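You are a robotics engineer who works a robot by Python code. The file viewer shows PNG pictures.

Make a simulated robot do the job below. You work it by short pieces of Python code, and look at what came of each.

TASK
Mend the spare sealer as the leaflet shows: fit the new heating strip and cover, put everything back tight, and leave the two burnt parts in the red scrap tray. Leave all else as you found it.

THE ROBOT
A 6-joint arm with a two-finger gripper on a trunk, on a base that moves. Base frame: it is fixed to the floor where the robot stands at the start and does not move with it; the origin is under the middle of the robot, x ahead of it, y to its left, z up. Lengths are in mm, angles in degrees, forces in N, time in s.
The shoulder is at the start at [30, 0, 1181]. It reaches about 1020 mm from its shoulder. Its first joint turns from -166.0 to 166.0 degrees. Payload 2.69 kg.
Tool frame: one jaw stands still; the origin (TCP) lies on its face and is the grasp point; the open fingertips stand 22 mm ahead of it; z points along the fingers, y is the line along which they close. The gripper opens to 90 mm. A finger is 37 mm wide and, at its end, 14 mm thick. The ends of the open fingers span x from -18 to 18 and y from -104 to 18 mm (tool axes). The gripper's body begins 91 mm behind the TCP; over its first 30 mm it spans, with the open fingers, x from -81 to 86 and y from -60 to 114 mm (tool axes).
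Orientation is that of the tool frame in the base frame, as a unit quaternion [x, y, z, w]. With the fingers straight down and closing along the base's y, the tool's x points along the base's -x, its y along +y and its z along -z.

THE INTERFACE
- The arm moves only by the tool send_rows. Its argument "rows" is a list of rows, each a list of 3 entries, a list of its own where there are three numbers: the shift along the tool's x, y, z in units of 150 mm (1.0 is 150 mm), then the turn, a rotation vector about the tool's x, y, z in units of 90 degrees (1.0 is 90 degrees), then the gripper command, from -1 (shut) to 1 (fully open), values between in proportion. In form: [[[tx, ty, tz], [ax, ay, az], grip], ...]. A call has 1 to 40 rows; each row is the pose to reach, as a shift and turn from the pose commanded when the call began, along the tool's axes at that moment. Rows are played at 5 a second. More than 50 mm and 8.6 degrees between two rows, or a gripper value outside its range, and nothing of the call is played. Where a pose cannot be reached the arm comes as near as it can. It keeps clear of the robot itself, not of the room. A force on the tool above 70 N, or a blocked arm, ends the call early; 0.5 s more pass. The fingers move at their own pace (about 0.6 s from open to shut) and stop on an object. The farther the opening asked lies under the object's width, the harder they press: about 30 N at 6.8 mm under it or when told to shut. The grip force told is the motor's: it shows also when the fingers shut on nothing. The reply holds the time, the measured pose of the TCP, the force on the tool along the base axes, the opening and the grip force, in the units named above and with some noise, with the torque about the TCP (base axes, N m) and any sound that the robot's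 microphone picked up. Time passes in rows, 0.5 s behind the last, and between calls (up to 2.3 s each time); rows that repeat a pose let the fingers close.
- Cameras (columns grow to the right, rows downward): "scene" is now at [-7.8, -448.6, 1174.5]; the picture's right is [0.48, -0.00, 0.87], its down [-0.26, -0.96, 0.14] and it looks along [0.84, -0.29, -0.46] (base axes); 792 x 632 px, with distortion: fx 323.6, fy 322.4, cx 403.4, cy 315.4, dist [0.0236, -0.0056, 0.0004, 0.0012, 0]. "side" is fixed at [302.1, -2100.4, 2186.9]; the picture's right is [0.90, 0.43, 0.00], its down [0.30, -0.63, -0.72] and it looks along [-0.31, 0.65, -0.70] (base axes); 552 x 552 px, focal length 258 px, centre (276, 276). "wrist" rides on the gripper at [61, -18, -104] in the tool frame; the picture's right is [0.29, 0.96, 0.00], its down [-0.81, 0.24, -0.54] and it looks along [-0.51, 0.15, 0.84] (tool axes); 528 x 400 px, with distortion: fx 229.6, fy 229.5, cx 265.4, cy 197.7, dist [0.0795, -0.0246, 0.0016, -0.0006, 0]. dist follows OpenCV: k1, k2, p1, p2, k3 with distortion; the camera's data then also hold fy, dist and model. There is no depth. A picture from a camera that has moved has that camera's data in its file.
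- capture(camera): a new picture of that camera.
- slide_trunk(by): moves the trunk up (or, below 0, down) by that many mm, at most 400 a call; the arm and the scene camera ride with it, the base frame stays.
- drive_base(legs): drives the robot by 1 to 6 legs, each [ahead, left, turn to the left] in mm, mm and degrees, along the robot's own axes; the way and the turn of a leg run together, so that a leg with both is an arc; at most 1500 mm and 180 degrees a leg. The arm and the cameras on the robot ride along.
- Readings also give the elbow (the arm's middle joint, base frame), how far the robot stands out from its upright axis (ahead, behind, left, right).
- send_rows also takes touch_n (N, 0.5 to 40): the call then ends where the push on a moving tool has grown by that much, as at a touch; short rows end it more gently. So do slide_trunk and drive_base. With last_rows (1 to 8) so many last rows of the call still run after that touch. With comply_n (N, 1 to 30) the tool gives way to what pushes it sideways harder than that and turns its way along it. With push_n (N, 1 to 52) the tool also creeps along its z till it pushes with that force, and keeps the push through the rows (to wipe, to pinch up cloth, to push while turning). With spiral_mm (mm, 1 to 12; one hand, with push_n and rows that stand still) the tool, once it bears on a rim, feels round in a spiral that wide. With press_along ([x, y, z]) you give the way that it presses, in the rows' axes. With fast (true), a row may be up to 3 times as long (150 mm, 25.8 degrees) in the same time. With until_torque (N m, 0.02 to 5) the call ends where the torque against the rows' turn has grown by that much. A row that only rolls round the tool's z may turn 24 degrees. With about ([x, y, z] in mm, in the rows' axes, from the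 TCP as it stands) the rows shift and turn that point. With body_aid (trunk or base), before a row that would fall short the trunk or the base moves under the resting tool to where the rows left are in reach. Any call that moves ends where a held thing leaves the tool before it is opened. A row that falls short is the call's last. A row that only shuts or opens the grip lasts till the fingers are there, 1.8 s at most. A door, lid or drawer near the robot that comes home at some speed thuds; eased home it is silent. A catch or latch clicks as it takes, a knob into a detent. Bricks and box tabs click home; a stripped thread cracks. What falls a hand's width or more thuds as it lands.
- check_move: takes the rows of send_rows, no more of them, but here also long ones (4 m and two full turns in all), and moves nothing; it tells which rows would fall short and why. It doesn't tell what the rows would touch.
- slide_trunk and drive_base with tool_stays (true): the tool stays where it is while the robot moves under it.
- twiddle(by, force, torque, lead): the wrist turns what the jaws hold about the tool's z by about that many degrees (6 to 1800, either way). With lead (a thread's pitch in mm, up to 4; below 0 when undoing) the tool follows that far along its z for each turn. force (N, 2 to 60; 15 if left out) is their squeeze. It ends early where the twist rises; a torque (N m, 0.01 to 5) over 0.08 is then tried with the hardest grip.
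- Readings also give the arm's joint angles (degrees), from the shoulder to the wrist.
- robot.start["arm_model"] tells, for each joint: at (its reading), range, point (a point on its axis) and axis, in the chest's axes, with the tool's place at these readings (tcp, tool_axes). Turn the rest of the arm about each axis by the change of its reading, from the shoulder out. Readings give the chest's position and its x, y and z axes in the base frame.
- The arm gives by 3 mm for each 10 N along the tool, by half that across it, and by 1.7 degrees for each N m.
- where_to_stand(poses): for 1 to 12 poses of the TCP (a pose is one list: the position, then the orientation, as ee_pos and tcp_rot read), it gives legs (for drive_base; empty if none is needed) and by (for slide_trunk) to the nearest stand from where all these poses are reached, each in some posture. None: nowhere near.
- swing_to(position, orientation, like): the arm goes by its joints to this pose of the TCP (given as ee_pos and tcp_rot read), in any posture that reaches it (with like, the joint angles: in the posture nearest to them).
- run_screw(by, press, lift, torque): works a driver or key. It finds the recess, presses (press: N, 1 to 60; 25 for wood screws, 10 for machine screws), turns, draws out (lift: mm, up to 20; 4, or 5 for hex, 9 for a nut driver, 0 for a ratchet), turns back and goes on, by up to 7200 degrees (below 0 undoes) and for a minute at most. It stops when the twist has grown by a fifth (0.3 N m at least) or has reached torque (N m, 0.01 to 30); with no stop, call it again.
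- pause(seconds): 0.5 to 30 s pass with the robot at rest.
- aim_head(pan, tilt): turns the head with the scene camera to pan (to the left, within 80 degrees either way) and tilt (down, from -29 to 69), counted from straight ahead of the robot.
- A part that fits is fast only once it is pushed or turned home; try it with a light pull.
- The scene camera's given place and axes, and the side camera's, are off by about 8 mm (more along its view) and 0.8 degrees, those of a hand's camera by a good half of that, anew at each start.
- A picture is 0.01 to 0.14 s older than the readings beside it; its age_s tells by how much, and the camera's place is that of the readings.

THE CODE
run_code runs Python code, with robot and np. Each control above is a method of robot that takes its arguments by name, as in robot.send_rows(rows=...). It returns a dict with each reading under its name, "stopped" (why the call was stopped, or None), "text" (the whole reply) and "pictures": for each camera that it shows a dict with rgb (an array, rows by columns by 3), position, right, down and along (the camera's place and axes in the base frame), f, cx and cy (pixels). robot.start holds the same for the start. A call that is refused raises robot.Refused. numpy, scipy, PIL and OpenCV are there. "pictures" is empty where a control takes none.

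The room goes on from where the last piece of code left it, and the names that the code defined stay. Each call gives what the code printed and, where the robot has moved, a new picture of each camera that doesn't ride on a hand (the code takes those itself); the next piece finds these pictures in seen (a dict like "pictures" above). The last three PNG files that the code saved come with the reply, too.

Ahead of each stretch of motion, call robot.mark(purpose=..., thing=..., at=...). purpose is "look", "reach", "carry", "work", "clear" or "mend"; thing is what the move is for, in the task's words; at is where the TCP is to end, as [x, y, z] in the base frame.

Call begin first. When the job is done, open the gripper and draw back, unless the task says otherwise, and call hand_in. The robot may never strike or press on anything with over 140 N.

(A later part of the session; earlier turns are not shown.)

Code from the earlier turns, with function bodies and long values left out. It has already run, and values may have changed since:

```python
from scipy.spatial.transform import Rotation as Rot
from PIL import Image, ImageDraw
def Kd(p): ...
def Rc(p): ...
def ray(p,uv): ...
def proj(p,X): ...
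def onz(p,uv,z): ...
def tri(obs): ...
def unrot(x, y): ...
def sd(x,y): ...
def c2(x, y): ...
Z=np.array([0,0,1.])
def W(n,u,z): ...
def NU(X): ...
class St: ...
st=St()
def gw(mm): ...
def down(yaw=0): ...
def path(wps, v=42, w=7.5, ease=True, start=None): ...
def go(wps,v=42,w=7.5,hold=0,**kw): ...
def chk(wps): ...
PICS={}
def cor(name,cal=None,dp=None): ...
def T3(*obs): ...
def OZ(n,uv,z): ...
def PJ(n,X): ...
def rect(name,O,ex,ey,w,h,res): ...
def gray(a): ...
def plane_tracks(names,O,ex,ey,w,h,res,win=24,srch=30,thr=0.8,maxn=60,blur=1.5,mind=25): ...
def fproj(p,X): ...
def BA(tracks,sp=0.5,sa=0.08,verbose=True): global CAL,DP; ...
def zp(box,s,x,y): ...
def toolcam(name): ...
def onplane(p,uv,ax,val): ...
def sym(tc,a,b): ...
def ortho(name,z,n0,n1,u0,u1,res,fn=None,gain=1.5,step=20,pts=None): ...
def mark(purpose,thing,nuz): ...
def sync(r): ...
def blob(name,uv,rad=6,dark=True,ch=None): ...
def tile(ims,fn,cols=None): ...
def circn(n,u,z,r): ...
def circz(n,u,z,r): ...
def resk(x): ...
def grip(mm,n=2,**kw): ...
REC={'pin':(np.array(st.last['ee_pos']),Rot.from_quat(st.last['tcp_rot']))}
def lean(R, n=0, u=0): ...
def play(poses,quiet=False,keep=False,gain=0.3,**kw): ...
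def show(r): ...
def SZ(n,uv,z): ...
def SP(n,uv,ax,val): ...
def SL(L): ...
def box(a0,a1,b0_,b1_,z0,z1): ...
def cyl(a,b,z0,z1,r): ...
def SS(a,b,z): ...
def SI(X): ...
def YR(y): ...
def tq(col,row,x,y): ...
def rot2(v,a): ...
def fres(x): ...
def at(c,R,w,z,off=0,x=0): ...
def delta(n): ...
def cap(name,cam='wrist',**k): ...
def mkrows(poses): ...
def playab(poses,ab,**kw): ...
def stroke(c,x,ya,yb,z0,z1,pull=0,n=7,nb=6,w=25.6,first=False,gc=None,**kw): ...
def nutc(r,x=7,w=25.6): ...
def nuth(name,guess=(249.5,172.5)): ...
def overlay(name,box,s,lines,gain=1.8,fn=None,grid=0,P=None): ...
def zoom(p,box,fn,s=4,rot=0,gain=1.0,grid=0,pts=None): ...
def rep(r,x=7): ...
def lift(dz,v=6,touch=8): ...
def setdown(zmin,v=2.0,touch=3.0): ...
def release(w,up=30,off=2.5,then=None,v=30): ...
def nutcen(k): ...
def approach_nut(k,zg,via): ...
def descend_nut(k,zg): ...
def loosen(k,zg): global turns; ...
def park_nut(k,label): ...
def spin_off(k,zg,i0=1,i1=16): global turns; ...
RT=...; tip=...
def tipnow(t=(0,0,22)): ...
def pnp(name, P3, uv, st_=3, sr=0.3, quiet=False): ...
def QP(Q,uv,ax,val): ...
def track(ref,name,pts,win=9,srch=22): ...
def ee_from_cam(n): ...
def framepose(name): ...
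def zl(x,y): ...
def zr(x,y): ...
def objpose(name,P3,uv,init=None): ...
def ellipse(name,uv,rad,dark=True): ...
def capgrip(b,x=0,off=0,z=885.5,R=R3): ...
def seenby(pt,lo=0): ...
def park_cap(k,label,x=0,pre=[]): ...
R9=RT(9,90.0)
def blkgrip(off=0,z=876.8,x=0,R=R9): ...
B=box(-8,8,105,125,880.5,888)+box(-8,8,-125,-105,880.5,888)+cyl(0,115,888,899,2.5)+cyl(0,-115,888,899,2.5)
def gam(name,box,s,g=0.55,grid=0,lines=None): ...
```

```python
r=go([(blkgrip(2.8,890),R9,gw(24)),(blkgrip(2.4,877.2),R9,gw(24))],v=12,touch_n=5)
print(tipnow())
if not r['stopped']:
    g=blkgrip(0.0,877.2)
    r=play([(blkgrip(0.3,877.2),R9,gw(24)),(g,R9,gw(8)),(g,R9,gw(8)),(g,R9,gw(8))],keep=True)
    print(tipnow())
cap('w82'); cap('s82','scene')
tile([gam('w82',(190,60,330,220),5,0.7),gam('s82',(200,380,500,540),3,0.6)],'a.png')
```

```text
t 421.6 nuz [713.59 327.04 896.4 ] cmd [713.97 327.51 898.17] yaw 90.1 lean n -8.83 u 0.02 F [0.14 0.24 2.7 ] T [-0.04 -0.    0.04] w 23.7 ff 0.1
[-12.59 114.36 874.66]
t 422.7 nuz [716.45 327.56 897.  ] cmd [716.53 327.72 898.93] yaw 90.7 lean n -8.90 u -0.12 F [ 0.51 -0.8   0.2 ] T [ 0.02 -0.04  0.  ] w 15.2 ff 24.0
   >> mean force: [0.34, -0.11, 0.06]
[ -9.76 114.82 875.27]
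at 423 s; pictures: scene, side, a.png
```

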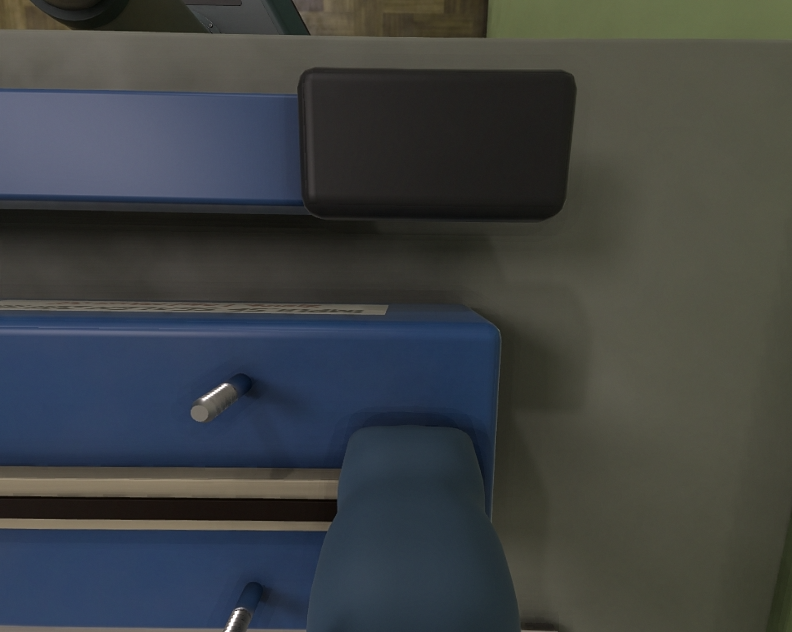

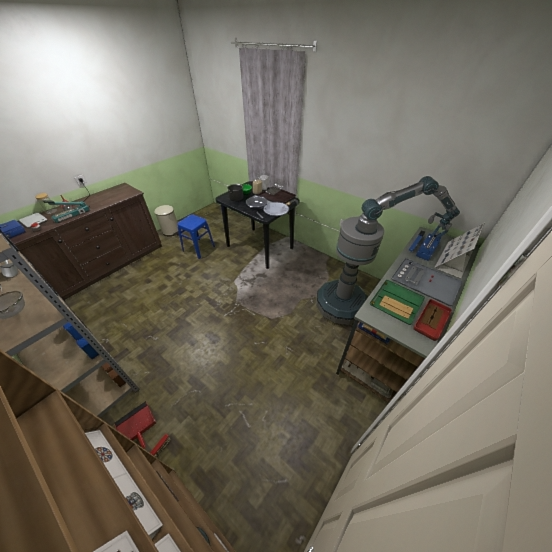

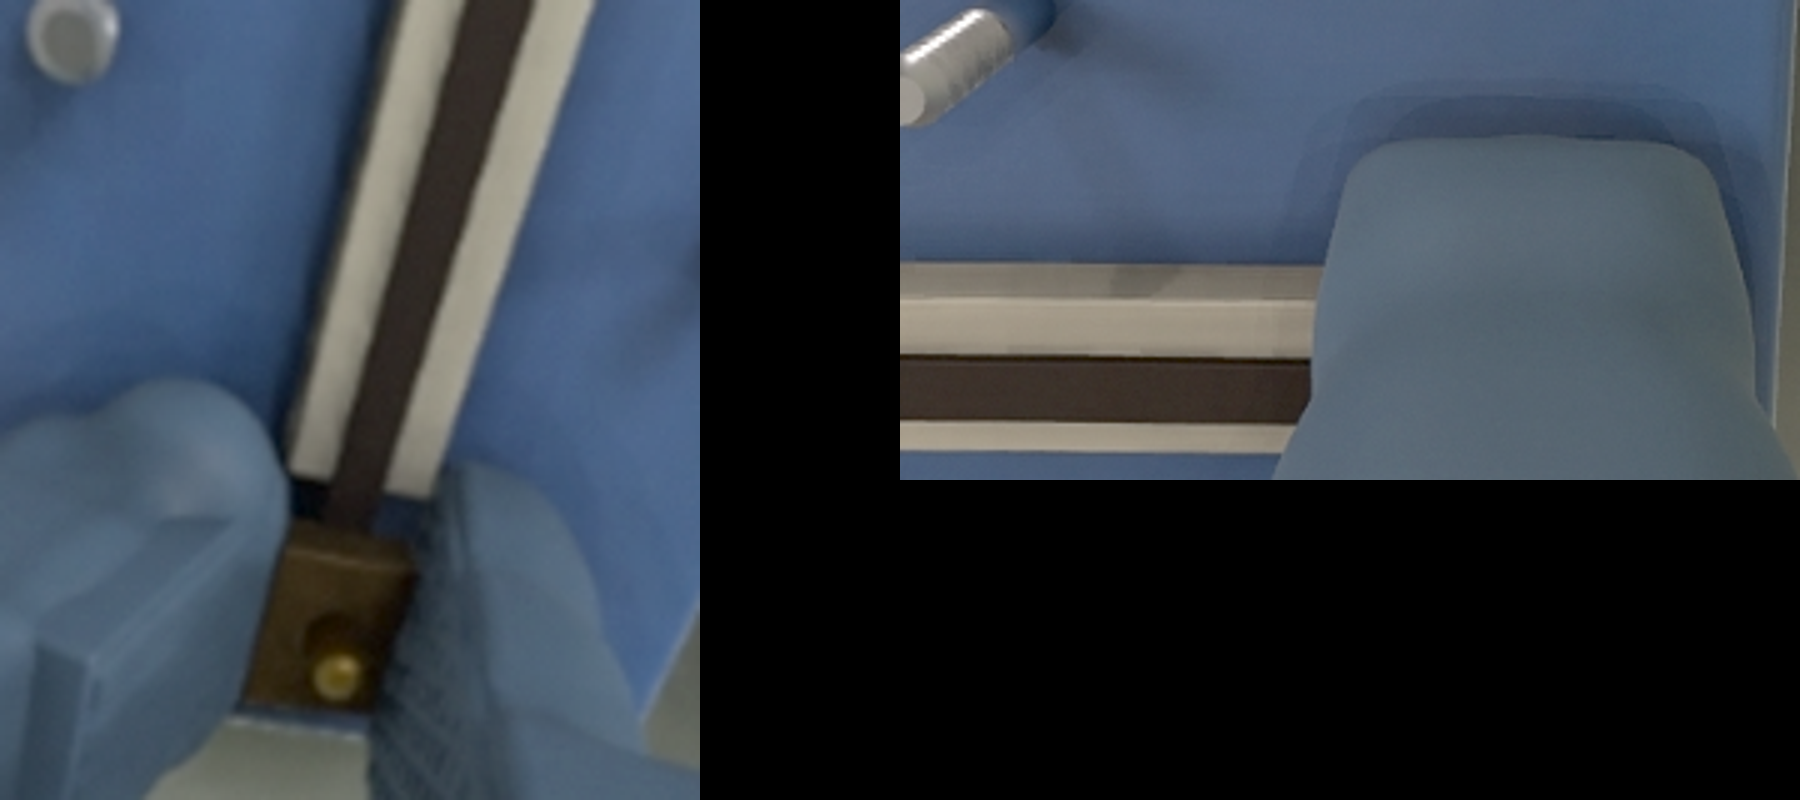

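```python
REC['strip']=(np.array(st.last['ee_pos']),Rot.from_quat(st.last['tcp_rot']))
mark('carry','burnt heating strip',NU(tip(W(949,-445,826),RT(9))))
Rs=RT(9,90.4)
r=go([(st.p+Z*2,Rs),(st.p+Z*26,Rs)],v=5,touch_n=6,keep=True); print(tipnow())
cap('w83'); cap('s83','scene')
Image.fromarray(PICS['w83']['rgb']).resize((1056,800),Image.BICUBIC).save('a.png')
```

```text
t 424.8 nuz [716.35 326.71 923.6 ] cmd [716.53 327.72 924.93] yaw 90.6 lean n -8.93 u 0.05 F [-0.34 -0.71 -1.3 ] T [0.03 0.02 0.01] w 15.2 ff 23.9
[ -9.87 114.03 901.87]
at 425 s; pictures: scene, side, a.png
```

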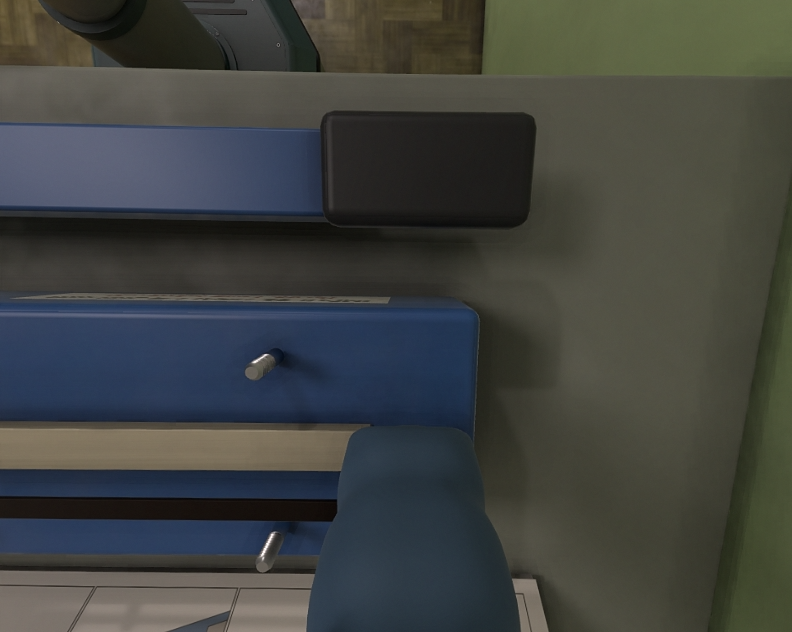

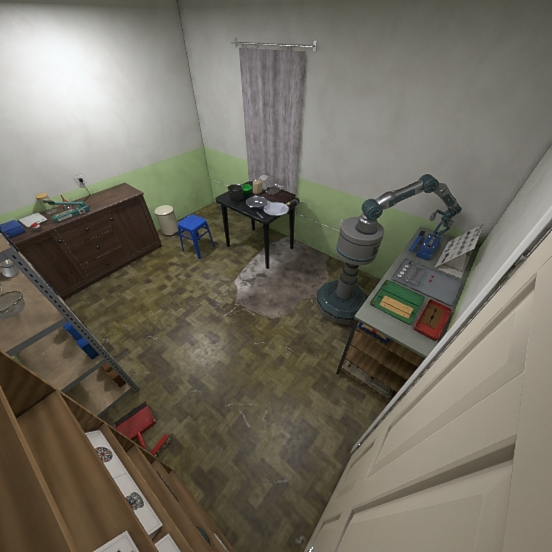

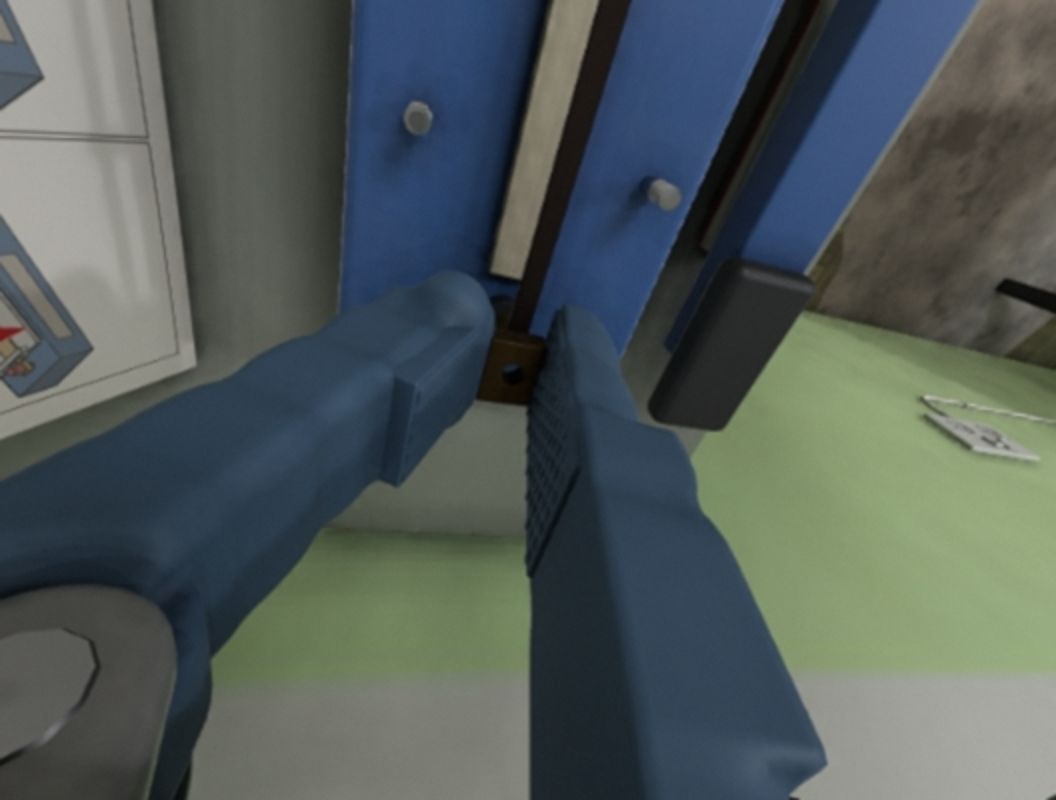

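```python
r=go([(W(717,328,972),Rs),(W(735,20,980),Rs),(W(850,-330,962),Rs),(tip(W(946,-441,880),Rs),Rs)],v=40)
cap('w84'); cap('s84','scene')
Image.fromarray(PICS['w84']['rgb']).resize((1056,800),Image.BICUBIC).save('a.png')
```

```text
t 430.3 nuz [ 951.31 -442.42  902.1 ] cmd [ 950.   -441.39  901.84] yaw 90.6 lean n -8.95 u 0.21 F [-0.75 -0.71 -0.4 ] T [ 0.07 -0.   -0.02] w 15.2 ff 24.3
at 430 s; pictures: scene, side, a.png
```

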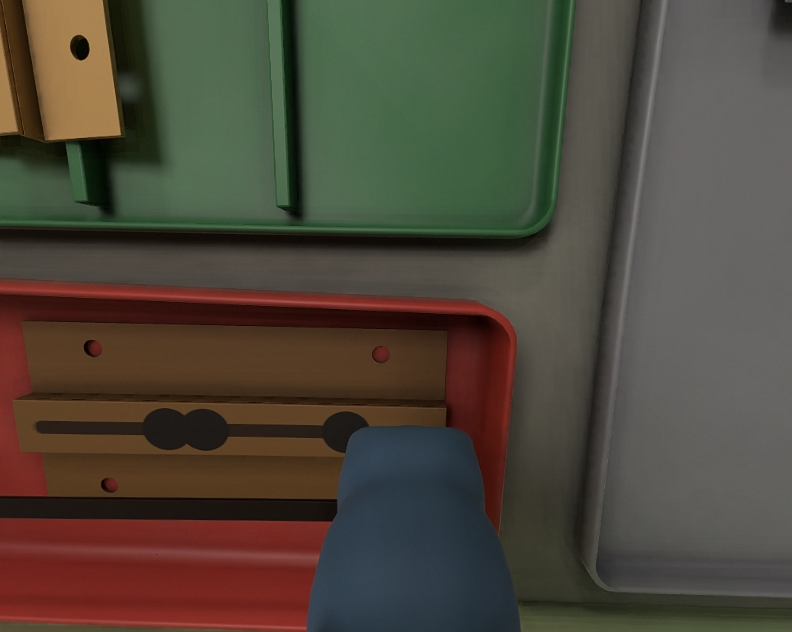

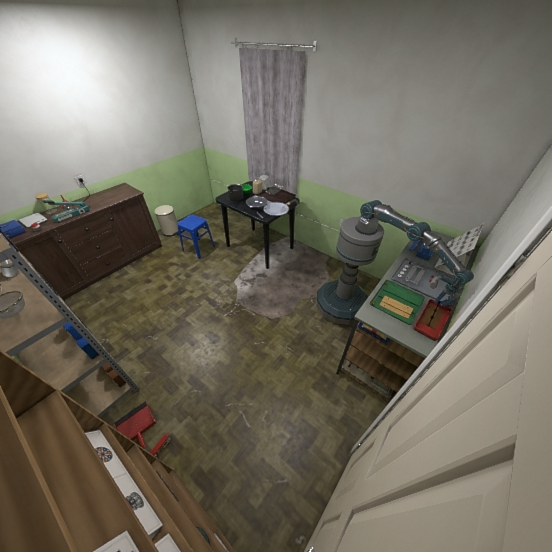

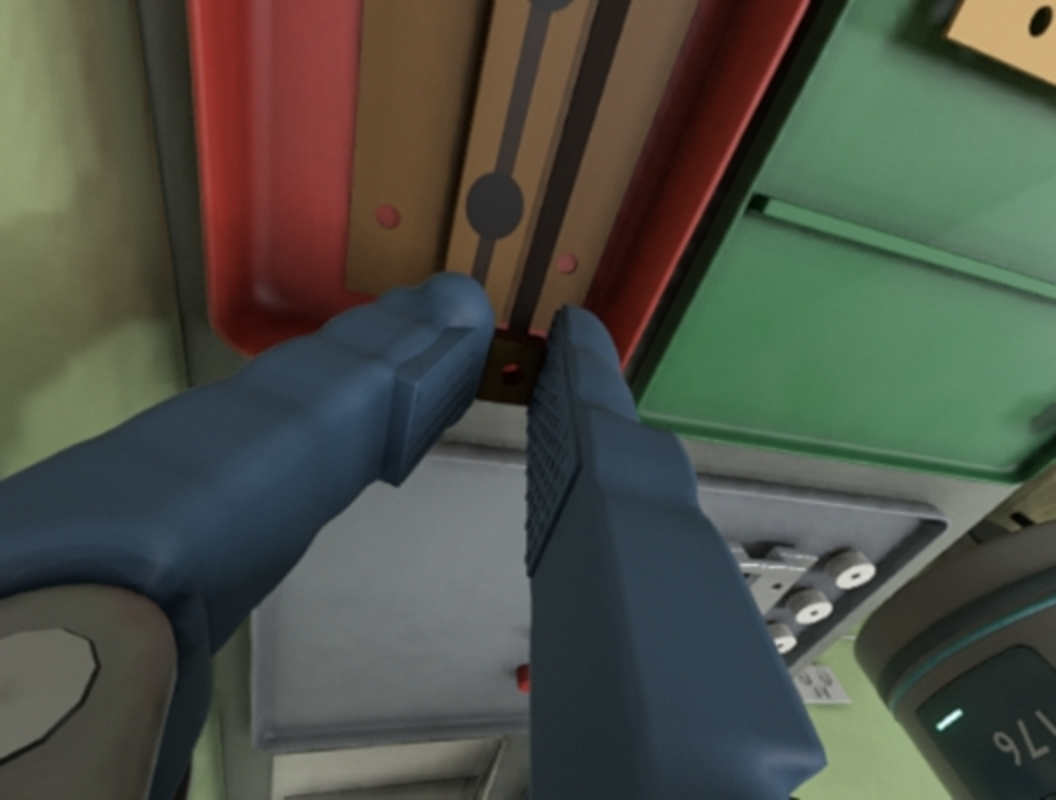

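```python
print([OZ('s84',uv,832.5).round(1) for uv in [(14,400),(446,407),(19,451)]])
print([OZ('s84',uv,855).round(1) for uv in [(510,345),(500,520),(250,298)]])
print([OZ('s68',uv,823).round(1) for uv in [(66,525),(600,538),(40,470),(20,380)]])
print([OZ('w68',uv,823).round(1) for uv in [(257,10)]])
Image.fromarray(PICS['w68']['rgb']).resize((1056,800),Image.BICUBIC).save('a.png')
ortho('w1',823,880,1080,-760,-380,0.4,fn='b.png',gain=1.2)
```

```text
[array([ 950.8, -615.1,  832.5]), array([ 950.3, -426.2,  832.5]), array([ 974.9, -616.6,  832.5])]
[array([ 916. , -407.6,  855. ]), array([ 985.8, -406.8,  855. ]), array([ 901.1, -499.9,  855. ])]
[array([1035.4, -703.9,  823. ]), array([1041.3, -413.8,  823. ]), array([1000. , -708.2,  823. ]), array([ 949.3, -703.6,  823. ])]
[array([ 972. , -597.3,  823. ])]
at 430 s; pictures: a.png, b.png
```

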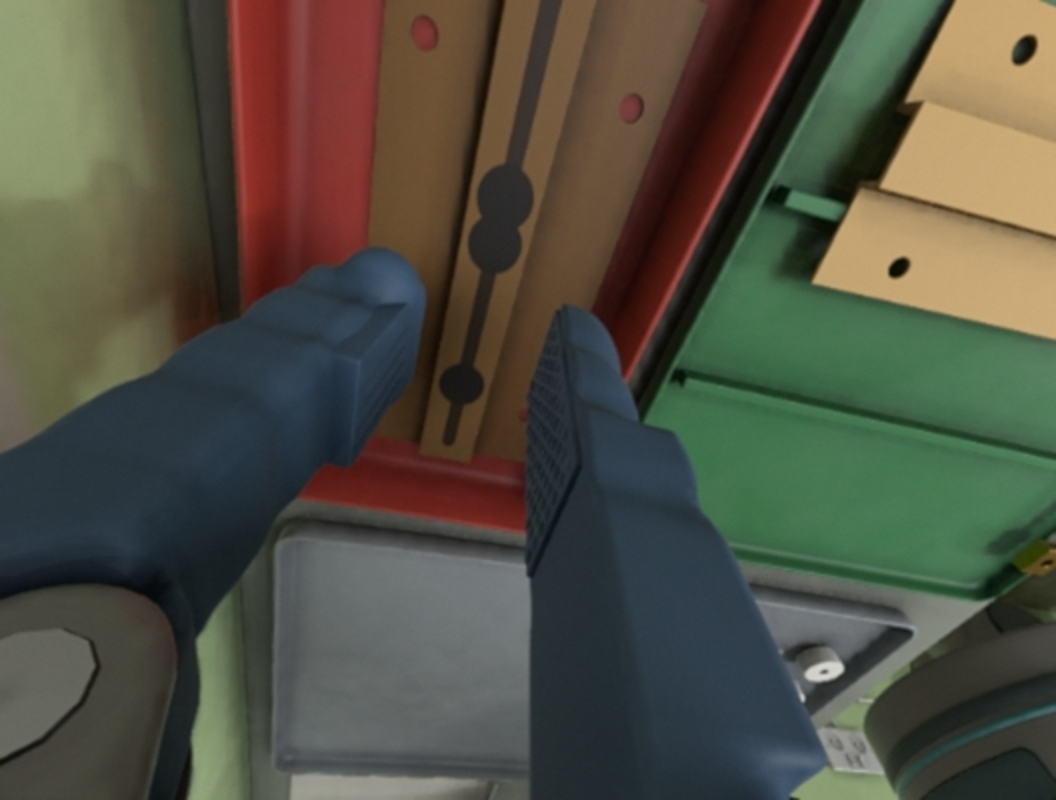

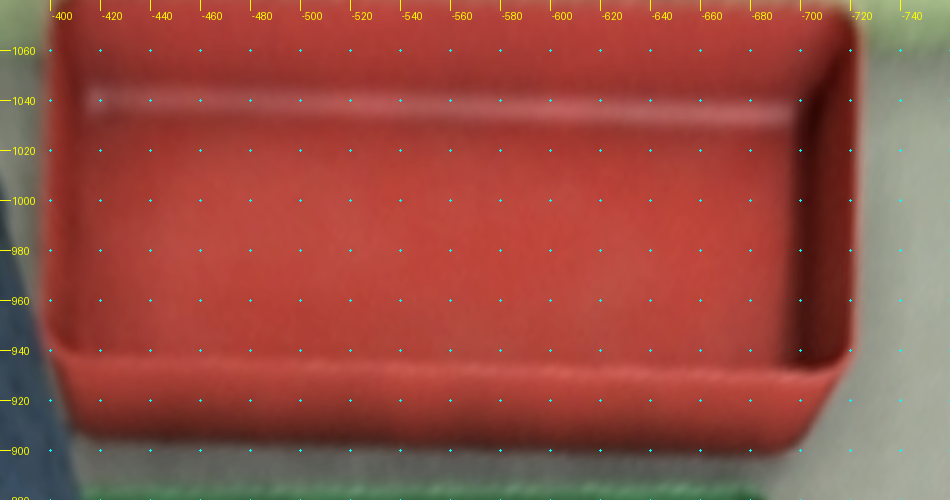

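```python
r=go([(tip(W(946.8,-442,837),Rs),Rs)],v=18,touch_n=4)
if not r['stopped']: r=setdown(846,v=2.2,touch=2.5)
print(NU(np.array(r['ee_pos'])+Rot.from_quat(r['tcp_rot']).apply([0,0,22])))
cap('w85'); cap('s85','scene')
Image.fromarray(PICS['w85']['rgb']).resize((1056,800),Image.BICUBIC).save('a.png')
```

```text
t 432.6 nuz [ 952.41 -443.48  856.9 ] cmd [ 950.89 -442.41  858.18] yaw 90.7 lean n -9.04 u 0.28 F [-0.92 -0.44 -0.5 ] T [ 0.04 -0.03  0.01] w 15.2 ff 24.5
t 434.2 nuz [ 952.   -443.89  852.5 ] cmd [ 950.89 -442.41  852.5 ] yaw 90.7 lean n -9.04 u 0.28 F [0.29 0.49 0.6 ] T [ 0.05 -0.03  0.  ] w 15.2 ff 24.0
   >> stopped in row 6: the force on the tool changed by as much as was asked; the commanded pose now lies on the row's line, as far along as the tool got
[ 948.54 -443.79  830.77]
at 434 s; pictures: scene, side, a.png
```

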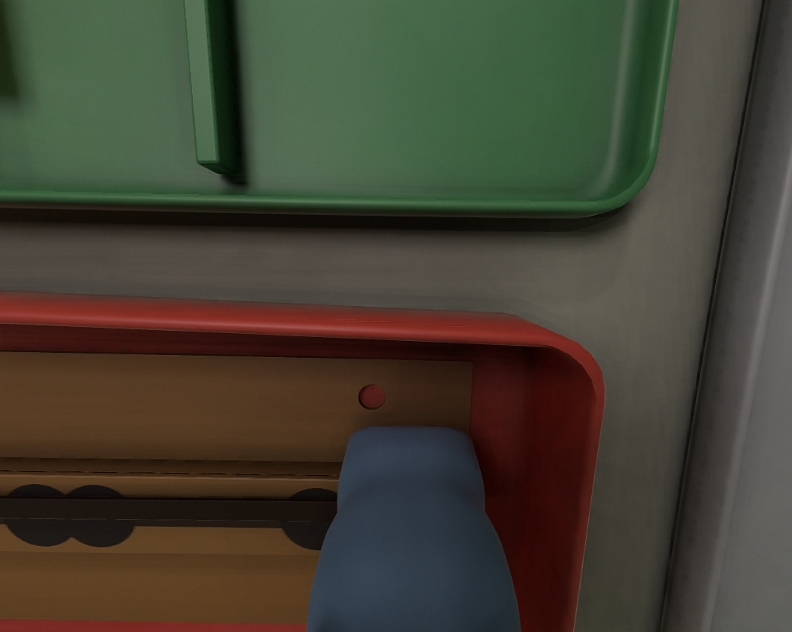

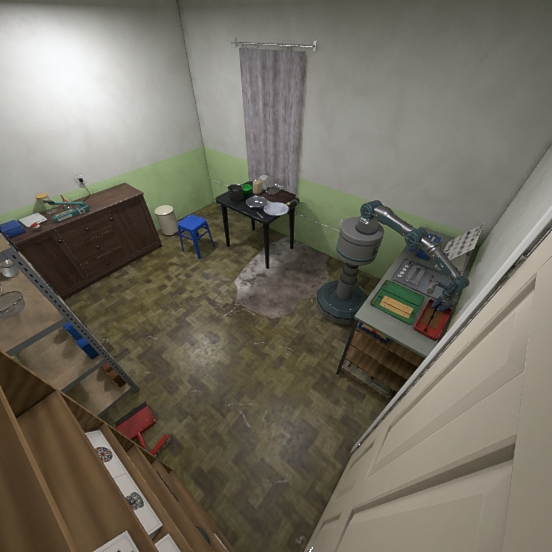

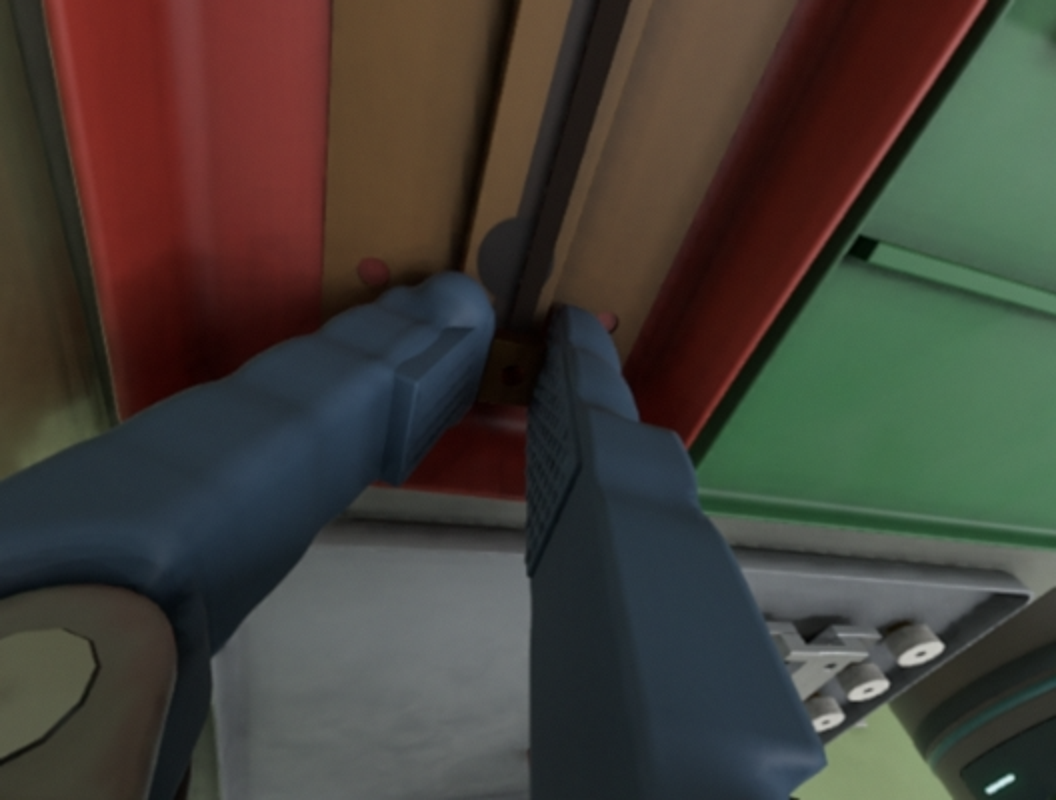

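```python
mark('clear','burnt heating strip',(948,-443,905))
r=release(24,up=52,off=2.5)
cap('w86'); cap('s86','scene')
mark('reach','new heating strip',(607,-439,858))
r=go([(W(890,-465,940),Rs),(W(720,-490,935),Rs)])
cap('w87'); cap('s87','scene')
Image.fromarray(np.clip(PICS['s86']['rgb']*1.5,0,255).astype(np.uint8)).save('a.png')
Image.fromarray(np.clip(PICS['s87']['rgb']*1.4,0,255).astype(np.uint8)).resize((1584,1264),Image.BICUBIC).save('b.png')
```

```text
t 436.6 nuz [ 948.2  -441.56  903.  ] cmd [ 948.36 -442.18  904.32] yaw 90.9 lean n -8.99 u -0.06 F [0.27 0.17 0.7 ] T [ 0.02 -0.03 -0.02] w 23.9 ff 0.1
t 439.0 nuz [ 721.85 -492.87  934.2 ] cmd [ 720.55 -490.86  934.76] yaw 90.9 lean n -8.99 u -0.06 F [ 0.2  -0.36 -0.5 ] T [0.01 0.   0.  ] w 23.9 ff 0.1
at 439 s; pictures: scene, side, a.png, b.png
```

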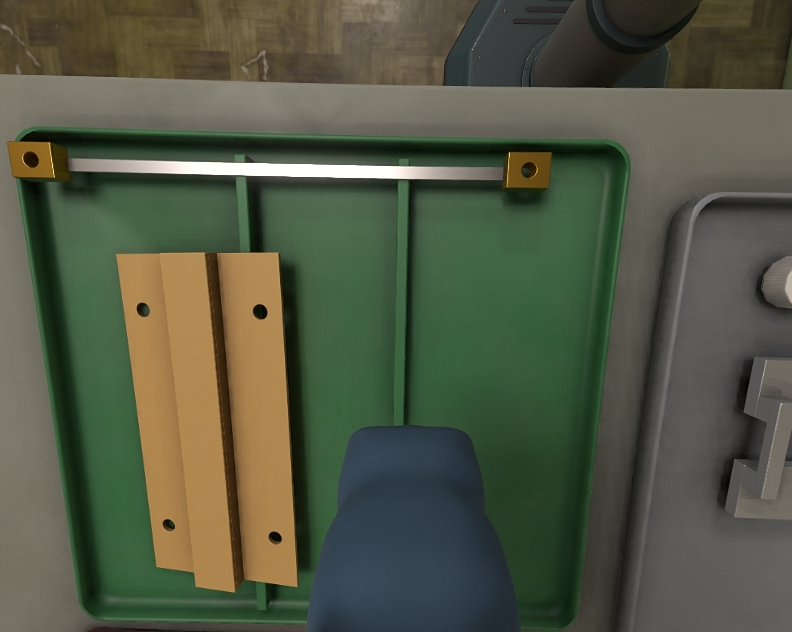

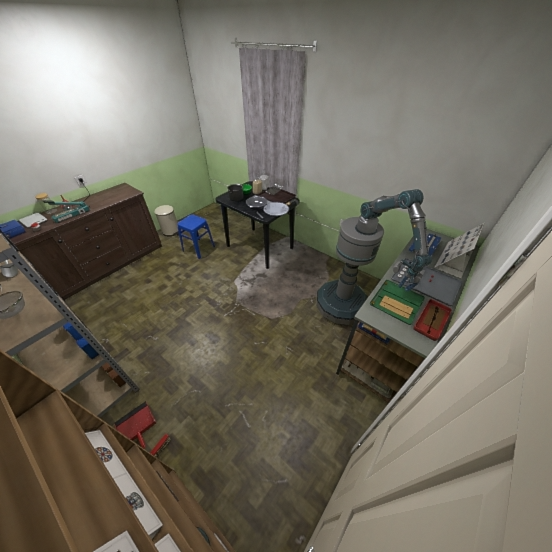

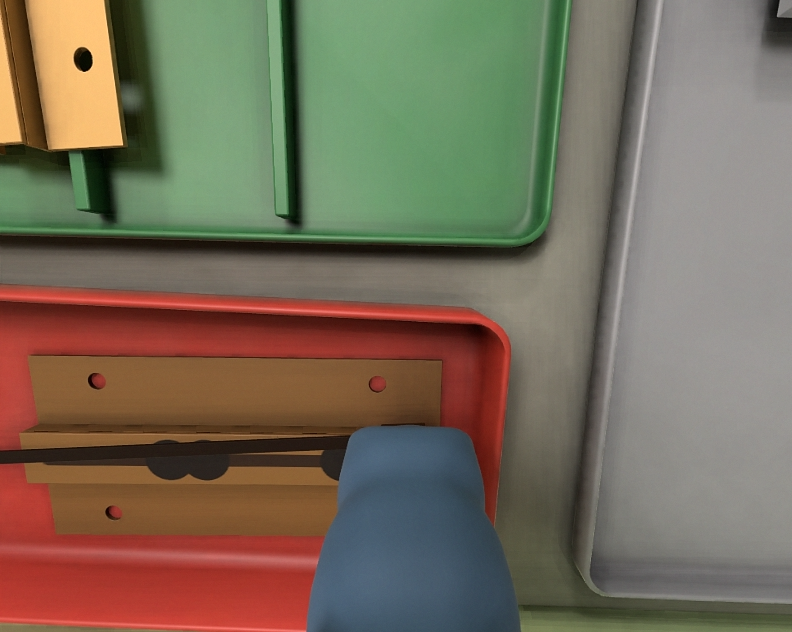

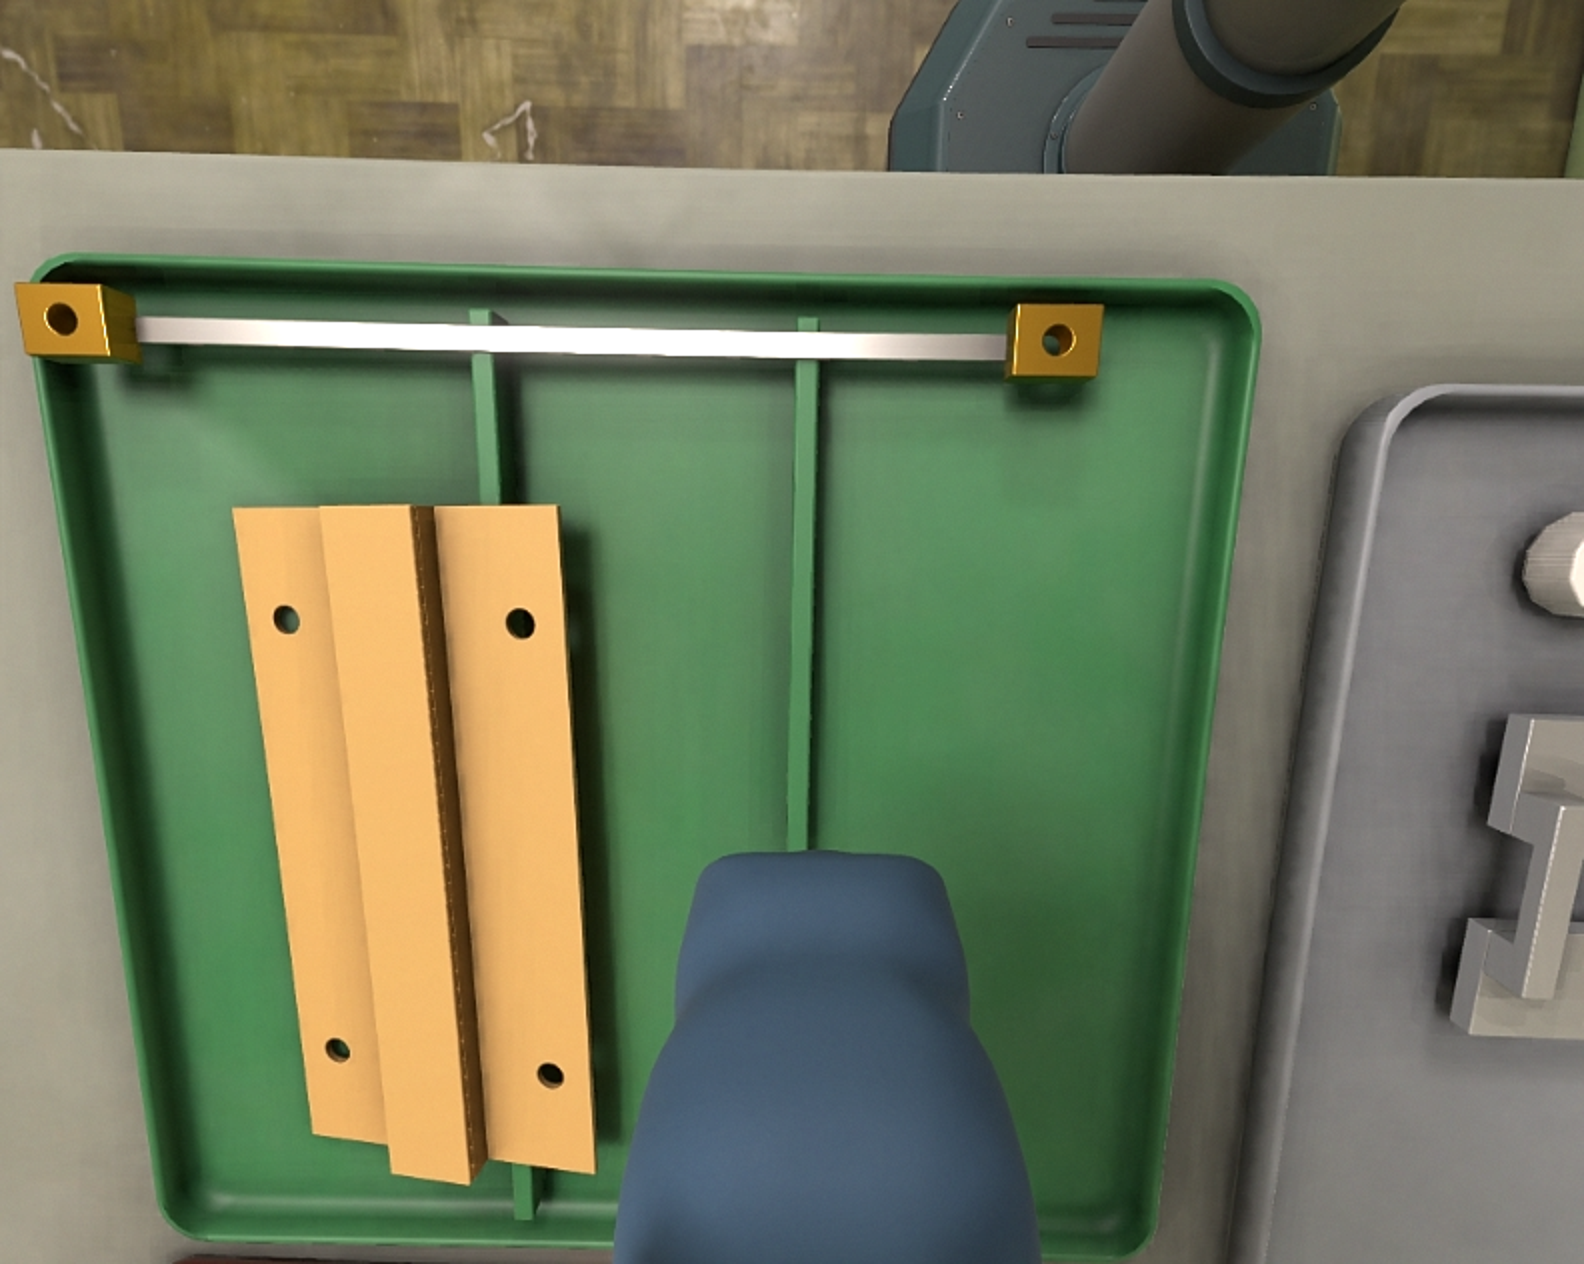

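```python
tile([gam('s87',(490,130,570,200),10,0.7,10),gam('s87',(0,120,80,190),10,0.7,10),gam('s87',(370,130,450,200),10,0.6,10),gam('s87',(205,125,285,195),10,0.6,10)],'a.png',cols=2)
Image.fromarray(PICS['w87']['rgb']).resize((1056,800),Image.BICUBIC).save('b.png')
```

```text
at 439 s; pictures: a.png, b.png
```

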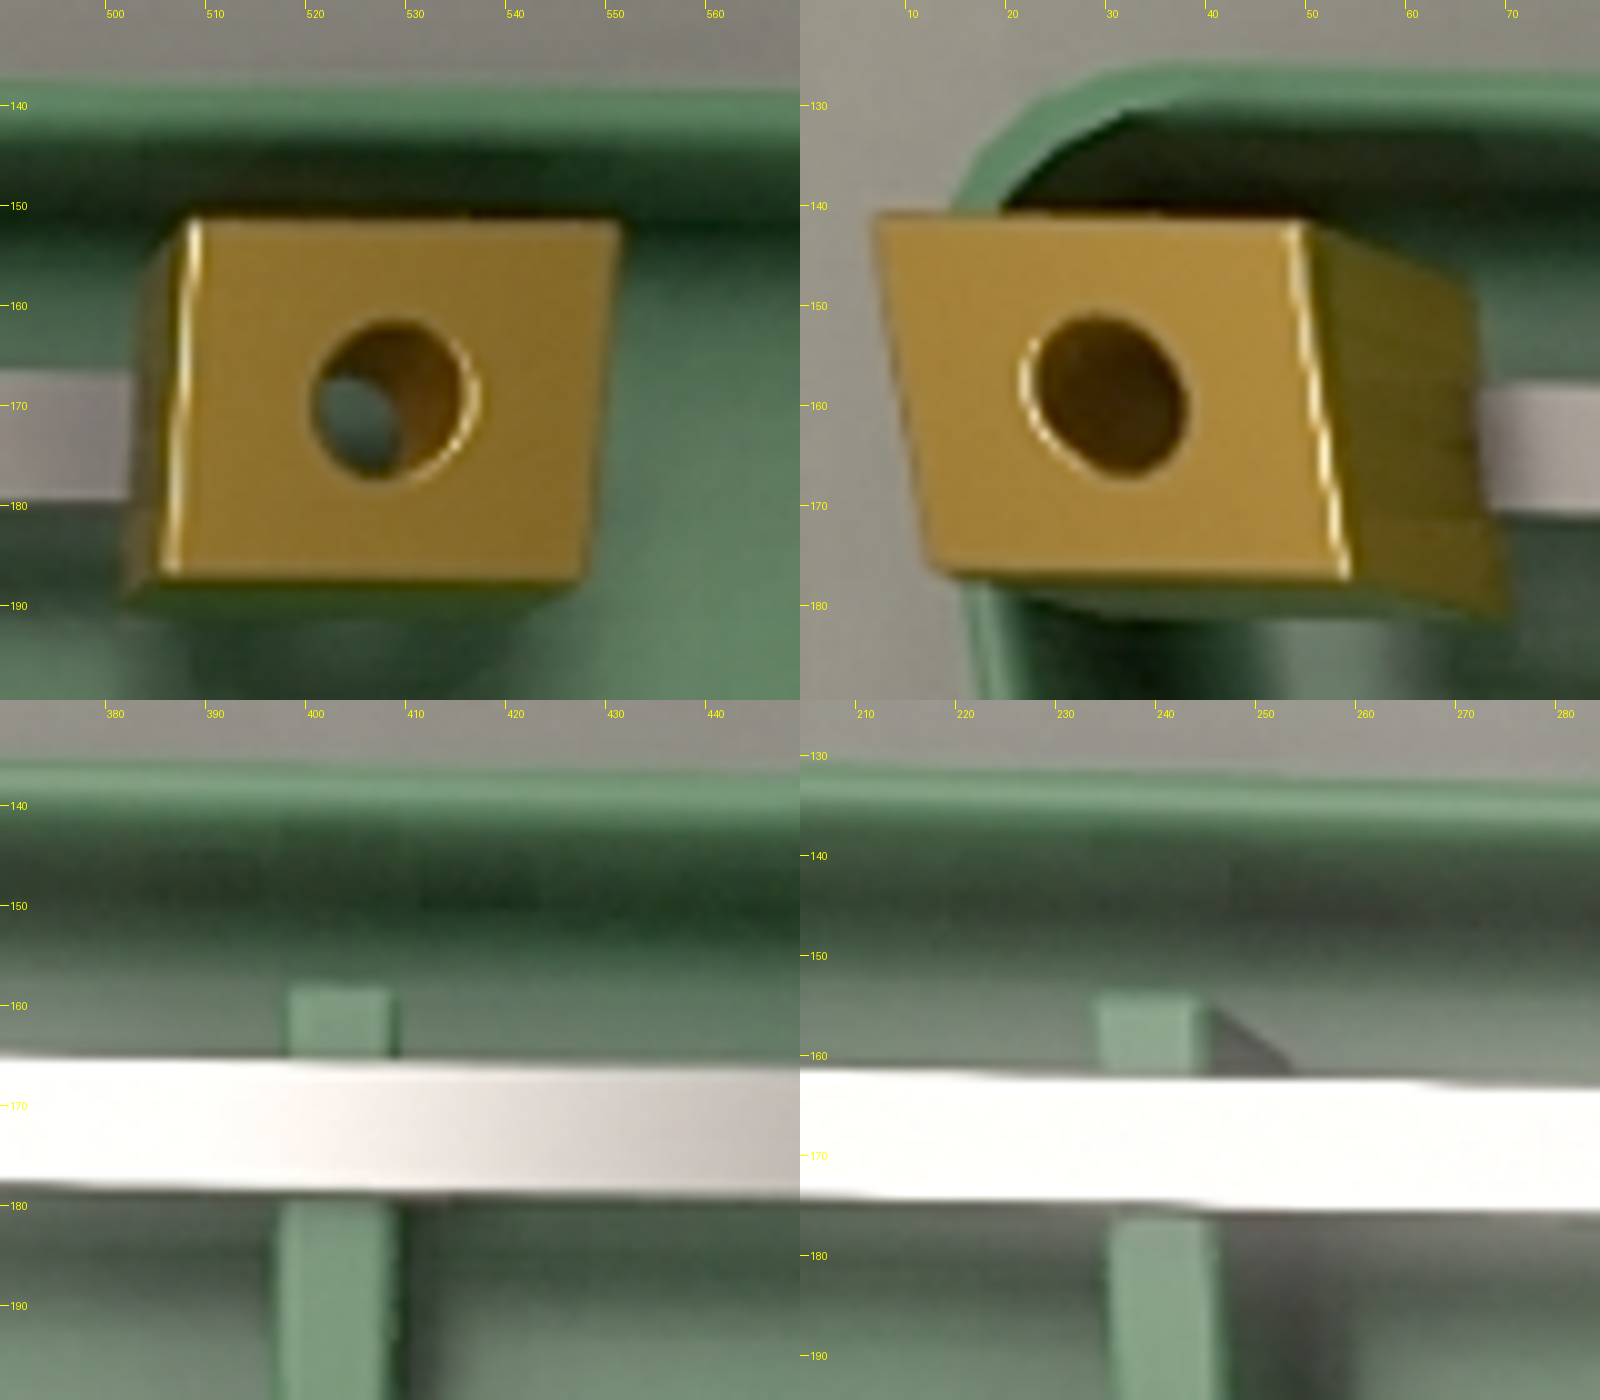

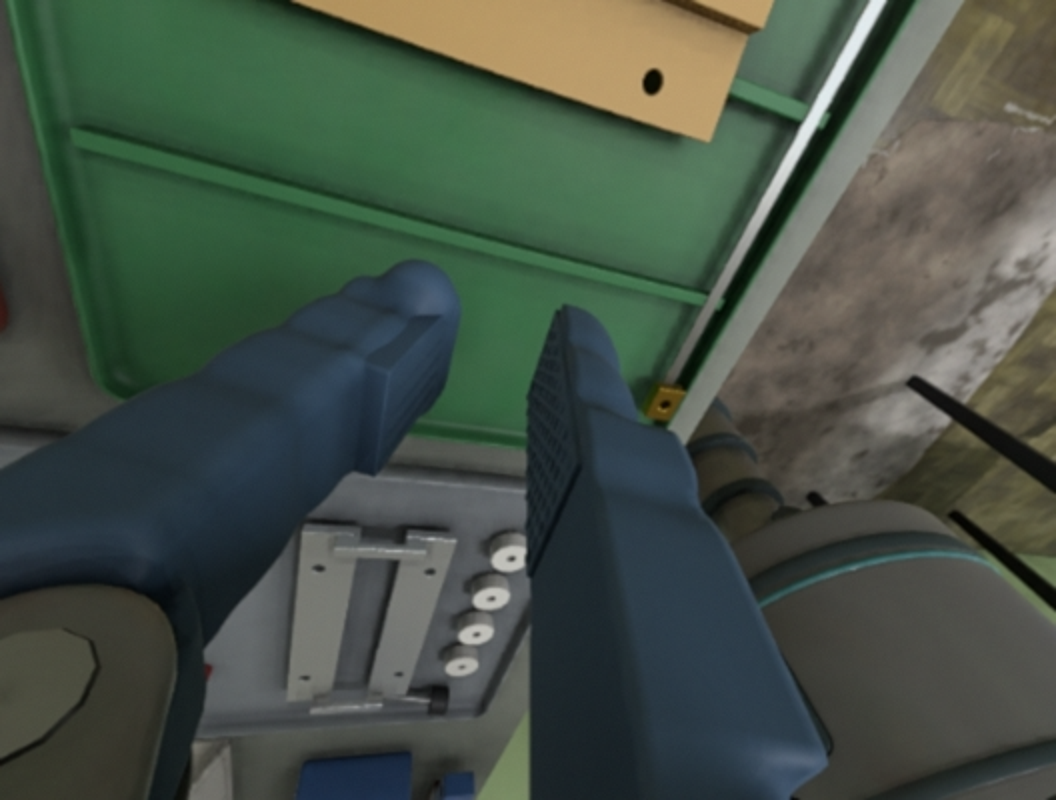

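```python
print(NU(cor('s87')['position']))
for z in (840,841,842,843,844):
    a=OZ('s87',(528.8,169.3),z); b=OZ('s87',(30.2,159),z); print(z,a.round(1),b.round(1),np.linalg.norm(a-b).round(1), np.degrees(np.arctan2(b[0]-a[0],a[1]-b[1])).round(2))
print([OZ('s87',uv,842).round(1) for uv in [(508.5,151.3),(551.8,151.5),(548,187.6),(505.8,187.3)]])
print([OZ('s87',uv,842).round(1) for uv in [(6.5,140.7),(49.5,141.4),(54.8,177.5),(12.3,177)]])
for z in (833,834,835):
    print(z,[OZ('s87',uv,z).round(1) for uv in [(66.7,148.3),(71,181.5),(503,157.5),(501.3,190.8)]])
for z in (832,834,836): print('rim',z,[OZ('s87',uv,z).round(1) for uv in [(528,138.2),(528,143),(60,126.3),(60,131)]])
print(T3(('s87',(528.8,169.3)),('w87',blob('w87',(332.5,202),3))))
print(T3(('s87',(528.8,169.3)),('w1',blob('w1',(296,109),3))))
print(T3(('s87',(30.2,159)),('w1',blob('w1',(119.3,55),4))))
tile([gam('w87',(300,170,370,230),10,0.7,10),gam('w1',(280,90,340,130),12,0.7,10)],'a.png')
```

```text
[ 658.31 -494.45 1000.86]
840 [ 612.4 -438.3  840. ] [ 614.4 -669.5  840. ] 231.2 0.5
841 [ 612.7 -438.6  841. ] [ 614.7 -668.4  841. ] 229.8 0.5
842 [ 613. -439.  842.] [ 615.  -667.3  842. ] 228.3 0.5
843 [ 613.3 -439.3  843. ] [ 615.3 -666.2  843. ] 226.9 0.5
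844 [ 613.6 -439.7  844. ] [ 615.5 -665.1  844. ] 225.5 0.5
[array([ 605.4, -448.9,  842. ]), array([ 605.2, -429.3,  842. ]), array([ 620.8, -429.4,  842. ]), array([ 621.1, -448.8,  842. ])]
[array([ 607.4, -676.9,  842. ]), array([ 607.2, -657.5,  842. ]), array([ 622.7, -657.3,  842. ]), array([ 623.1, -676.7,  842. ])]
833 [array([ 607.1, -658.9,  833. ]), array([ 622.3, -659. ,  833. ]), array([ 605.3, -448.7,  833. ]), array([ 620.6, -448.3,  833. ])]
834 [array([ 607.4, -658. ,  834. ]), array([ 622.5, -658. ,  834. ]), array([ 605.6, -449. ,  834. ]), array([ 620.8, -448.6,  834. ])]
835 [array([ 607.7, -657. ,  835. ]), array([ 622.7, -657. ,  835. ]), array([ 605.9, -449.3,  835. ]), array([ 621.1, -448.9,  835. ])]
rim 832 [array([ 596.1, -437.2,  832. ]), array([ 598.2, -437. ,  832. ]), array([ 597. , -661.8,  832. ]), array([ 599.1, -662.1,  832. ])]
rim 834 [array([ 596.8, -437.9,  834. ]), array([ 598.9, -437.7,  834. ]), array([ 597.7, -659.8,  834. ]), array([ 599.8, -660.1,  834. ])]
rim 836 [array([ 597.5, -438.6,  836. ]), array([ 599.6, -438.4,  836. ]), array([ 598.4, -657.8,  836. ]), array([ 600.5, -658.1,  836. ])]
(array([ 611.12, -437.59,  836.35]), [0.6, 0.6])
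(array([ 613.2 , -439.25,  842.75]), [0.0, 0.0])
(array([ 615.23, -667.34,  842.25]), [0.3, 0.3])
at 439 s; pictures: a.png
```

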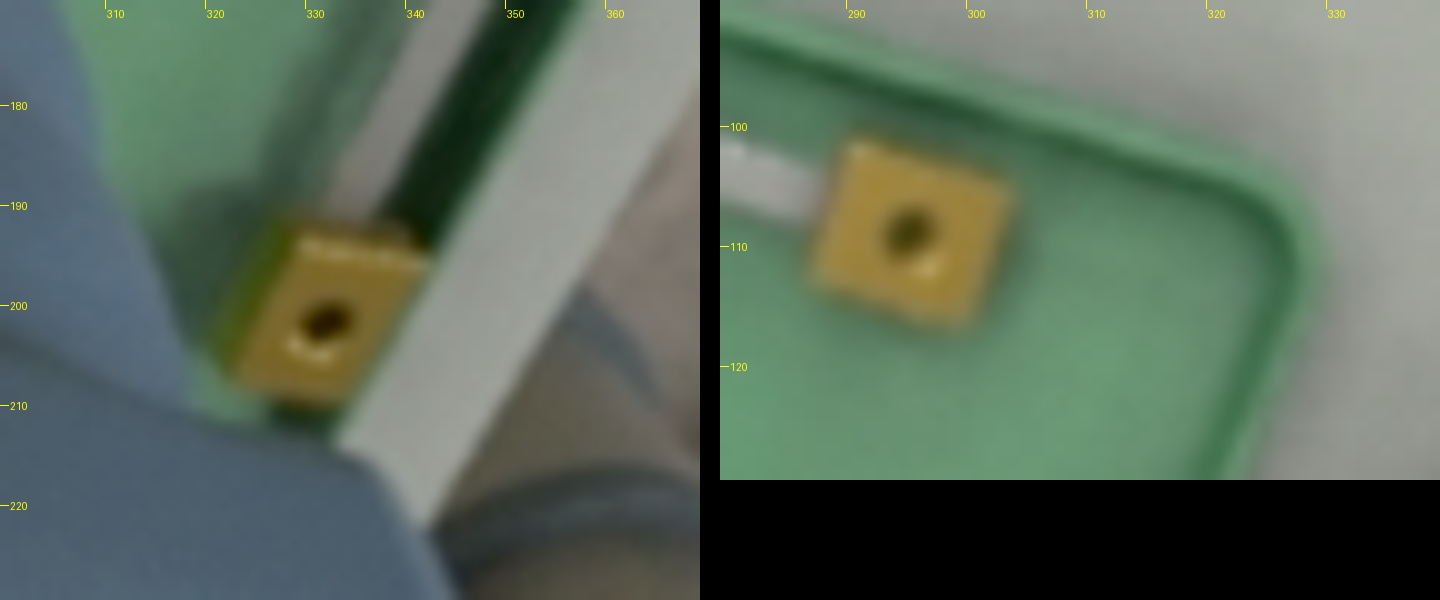

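```python
tile([gam('s87',(130,600,210,632),8,0.6,5),gam('s84',(130,205,210,245),8,0.6,5),gam('s85',(0,175,80,225),8,0.6,5),gam('s68',(330,205,410,245),8,0.6,5),gam('w87',(265,140,335,210),8,0.6,5),gam('w74',(265,140,335,210),8,0.8,5)],'a.png',cols=2)
```

```text
at 439 s; pictures: a.png
```

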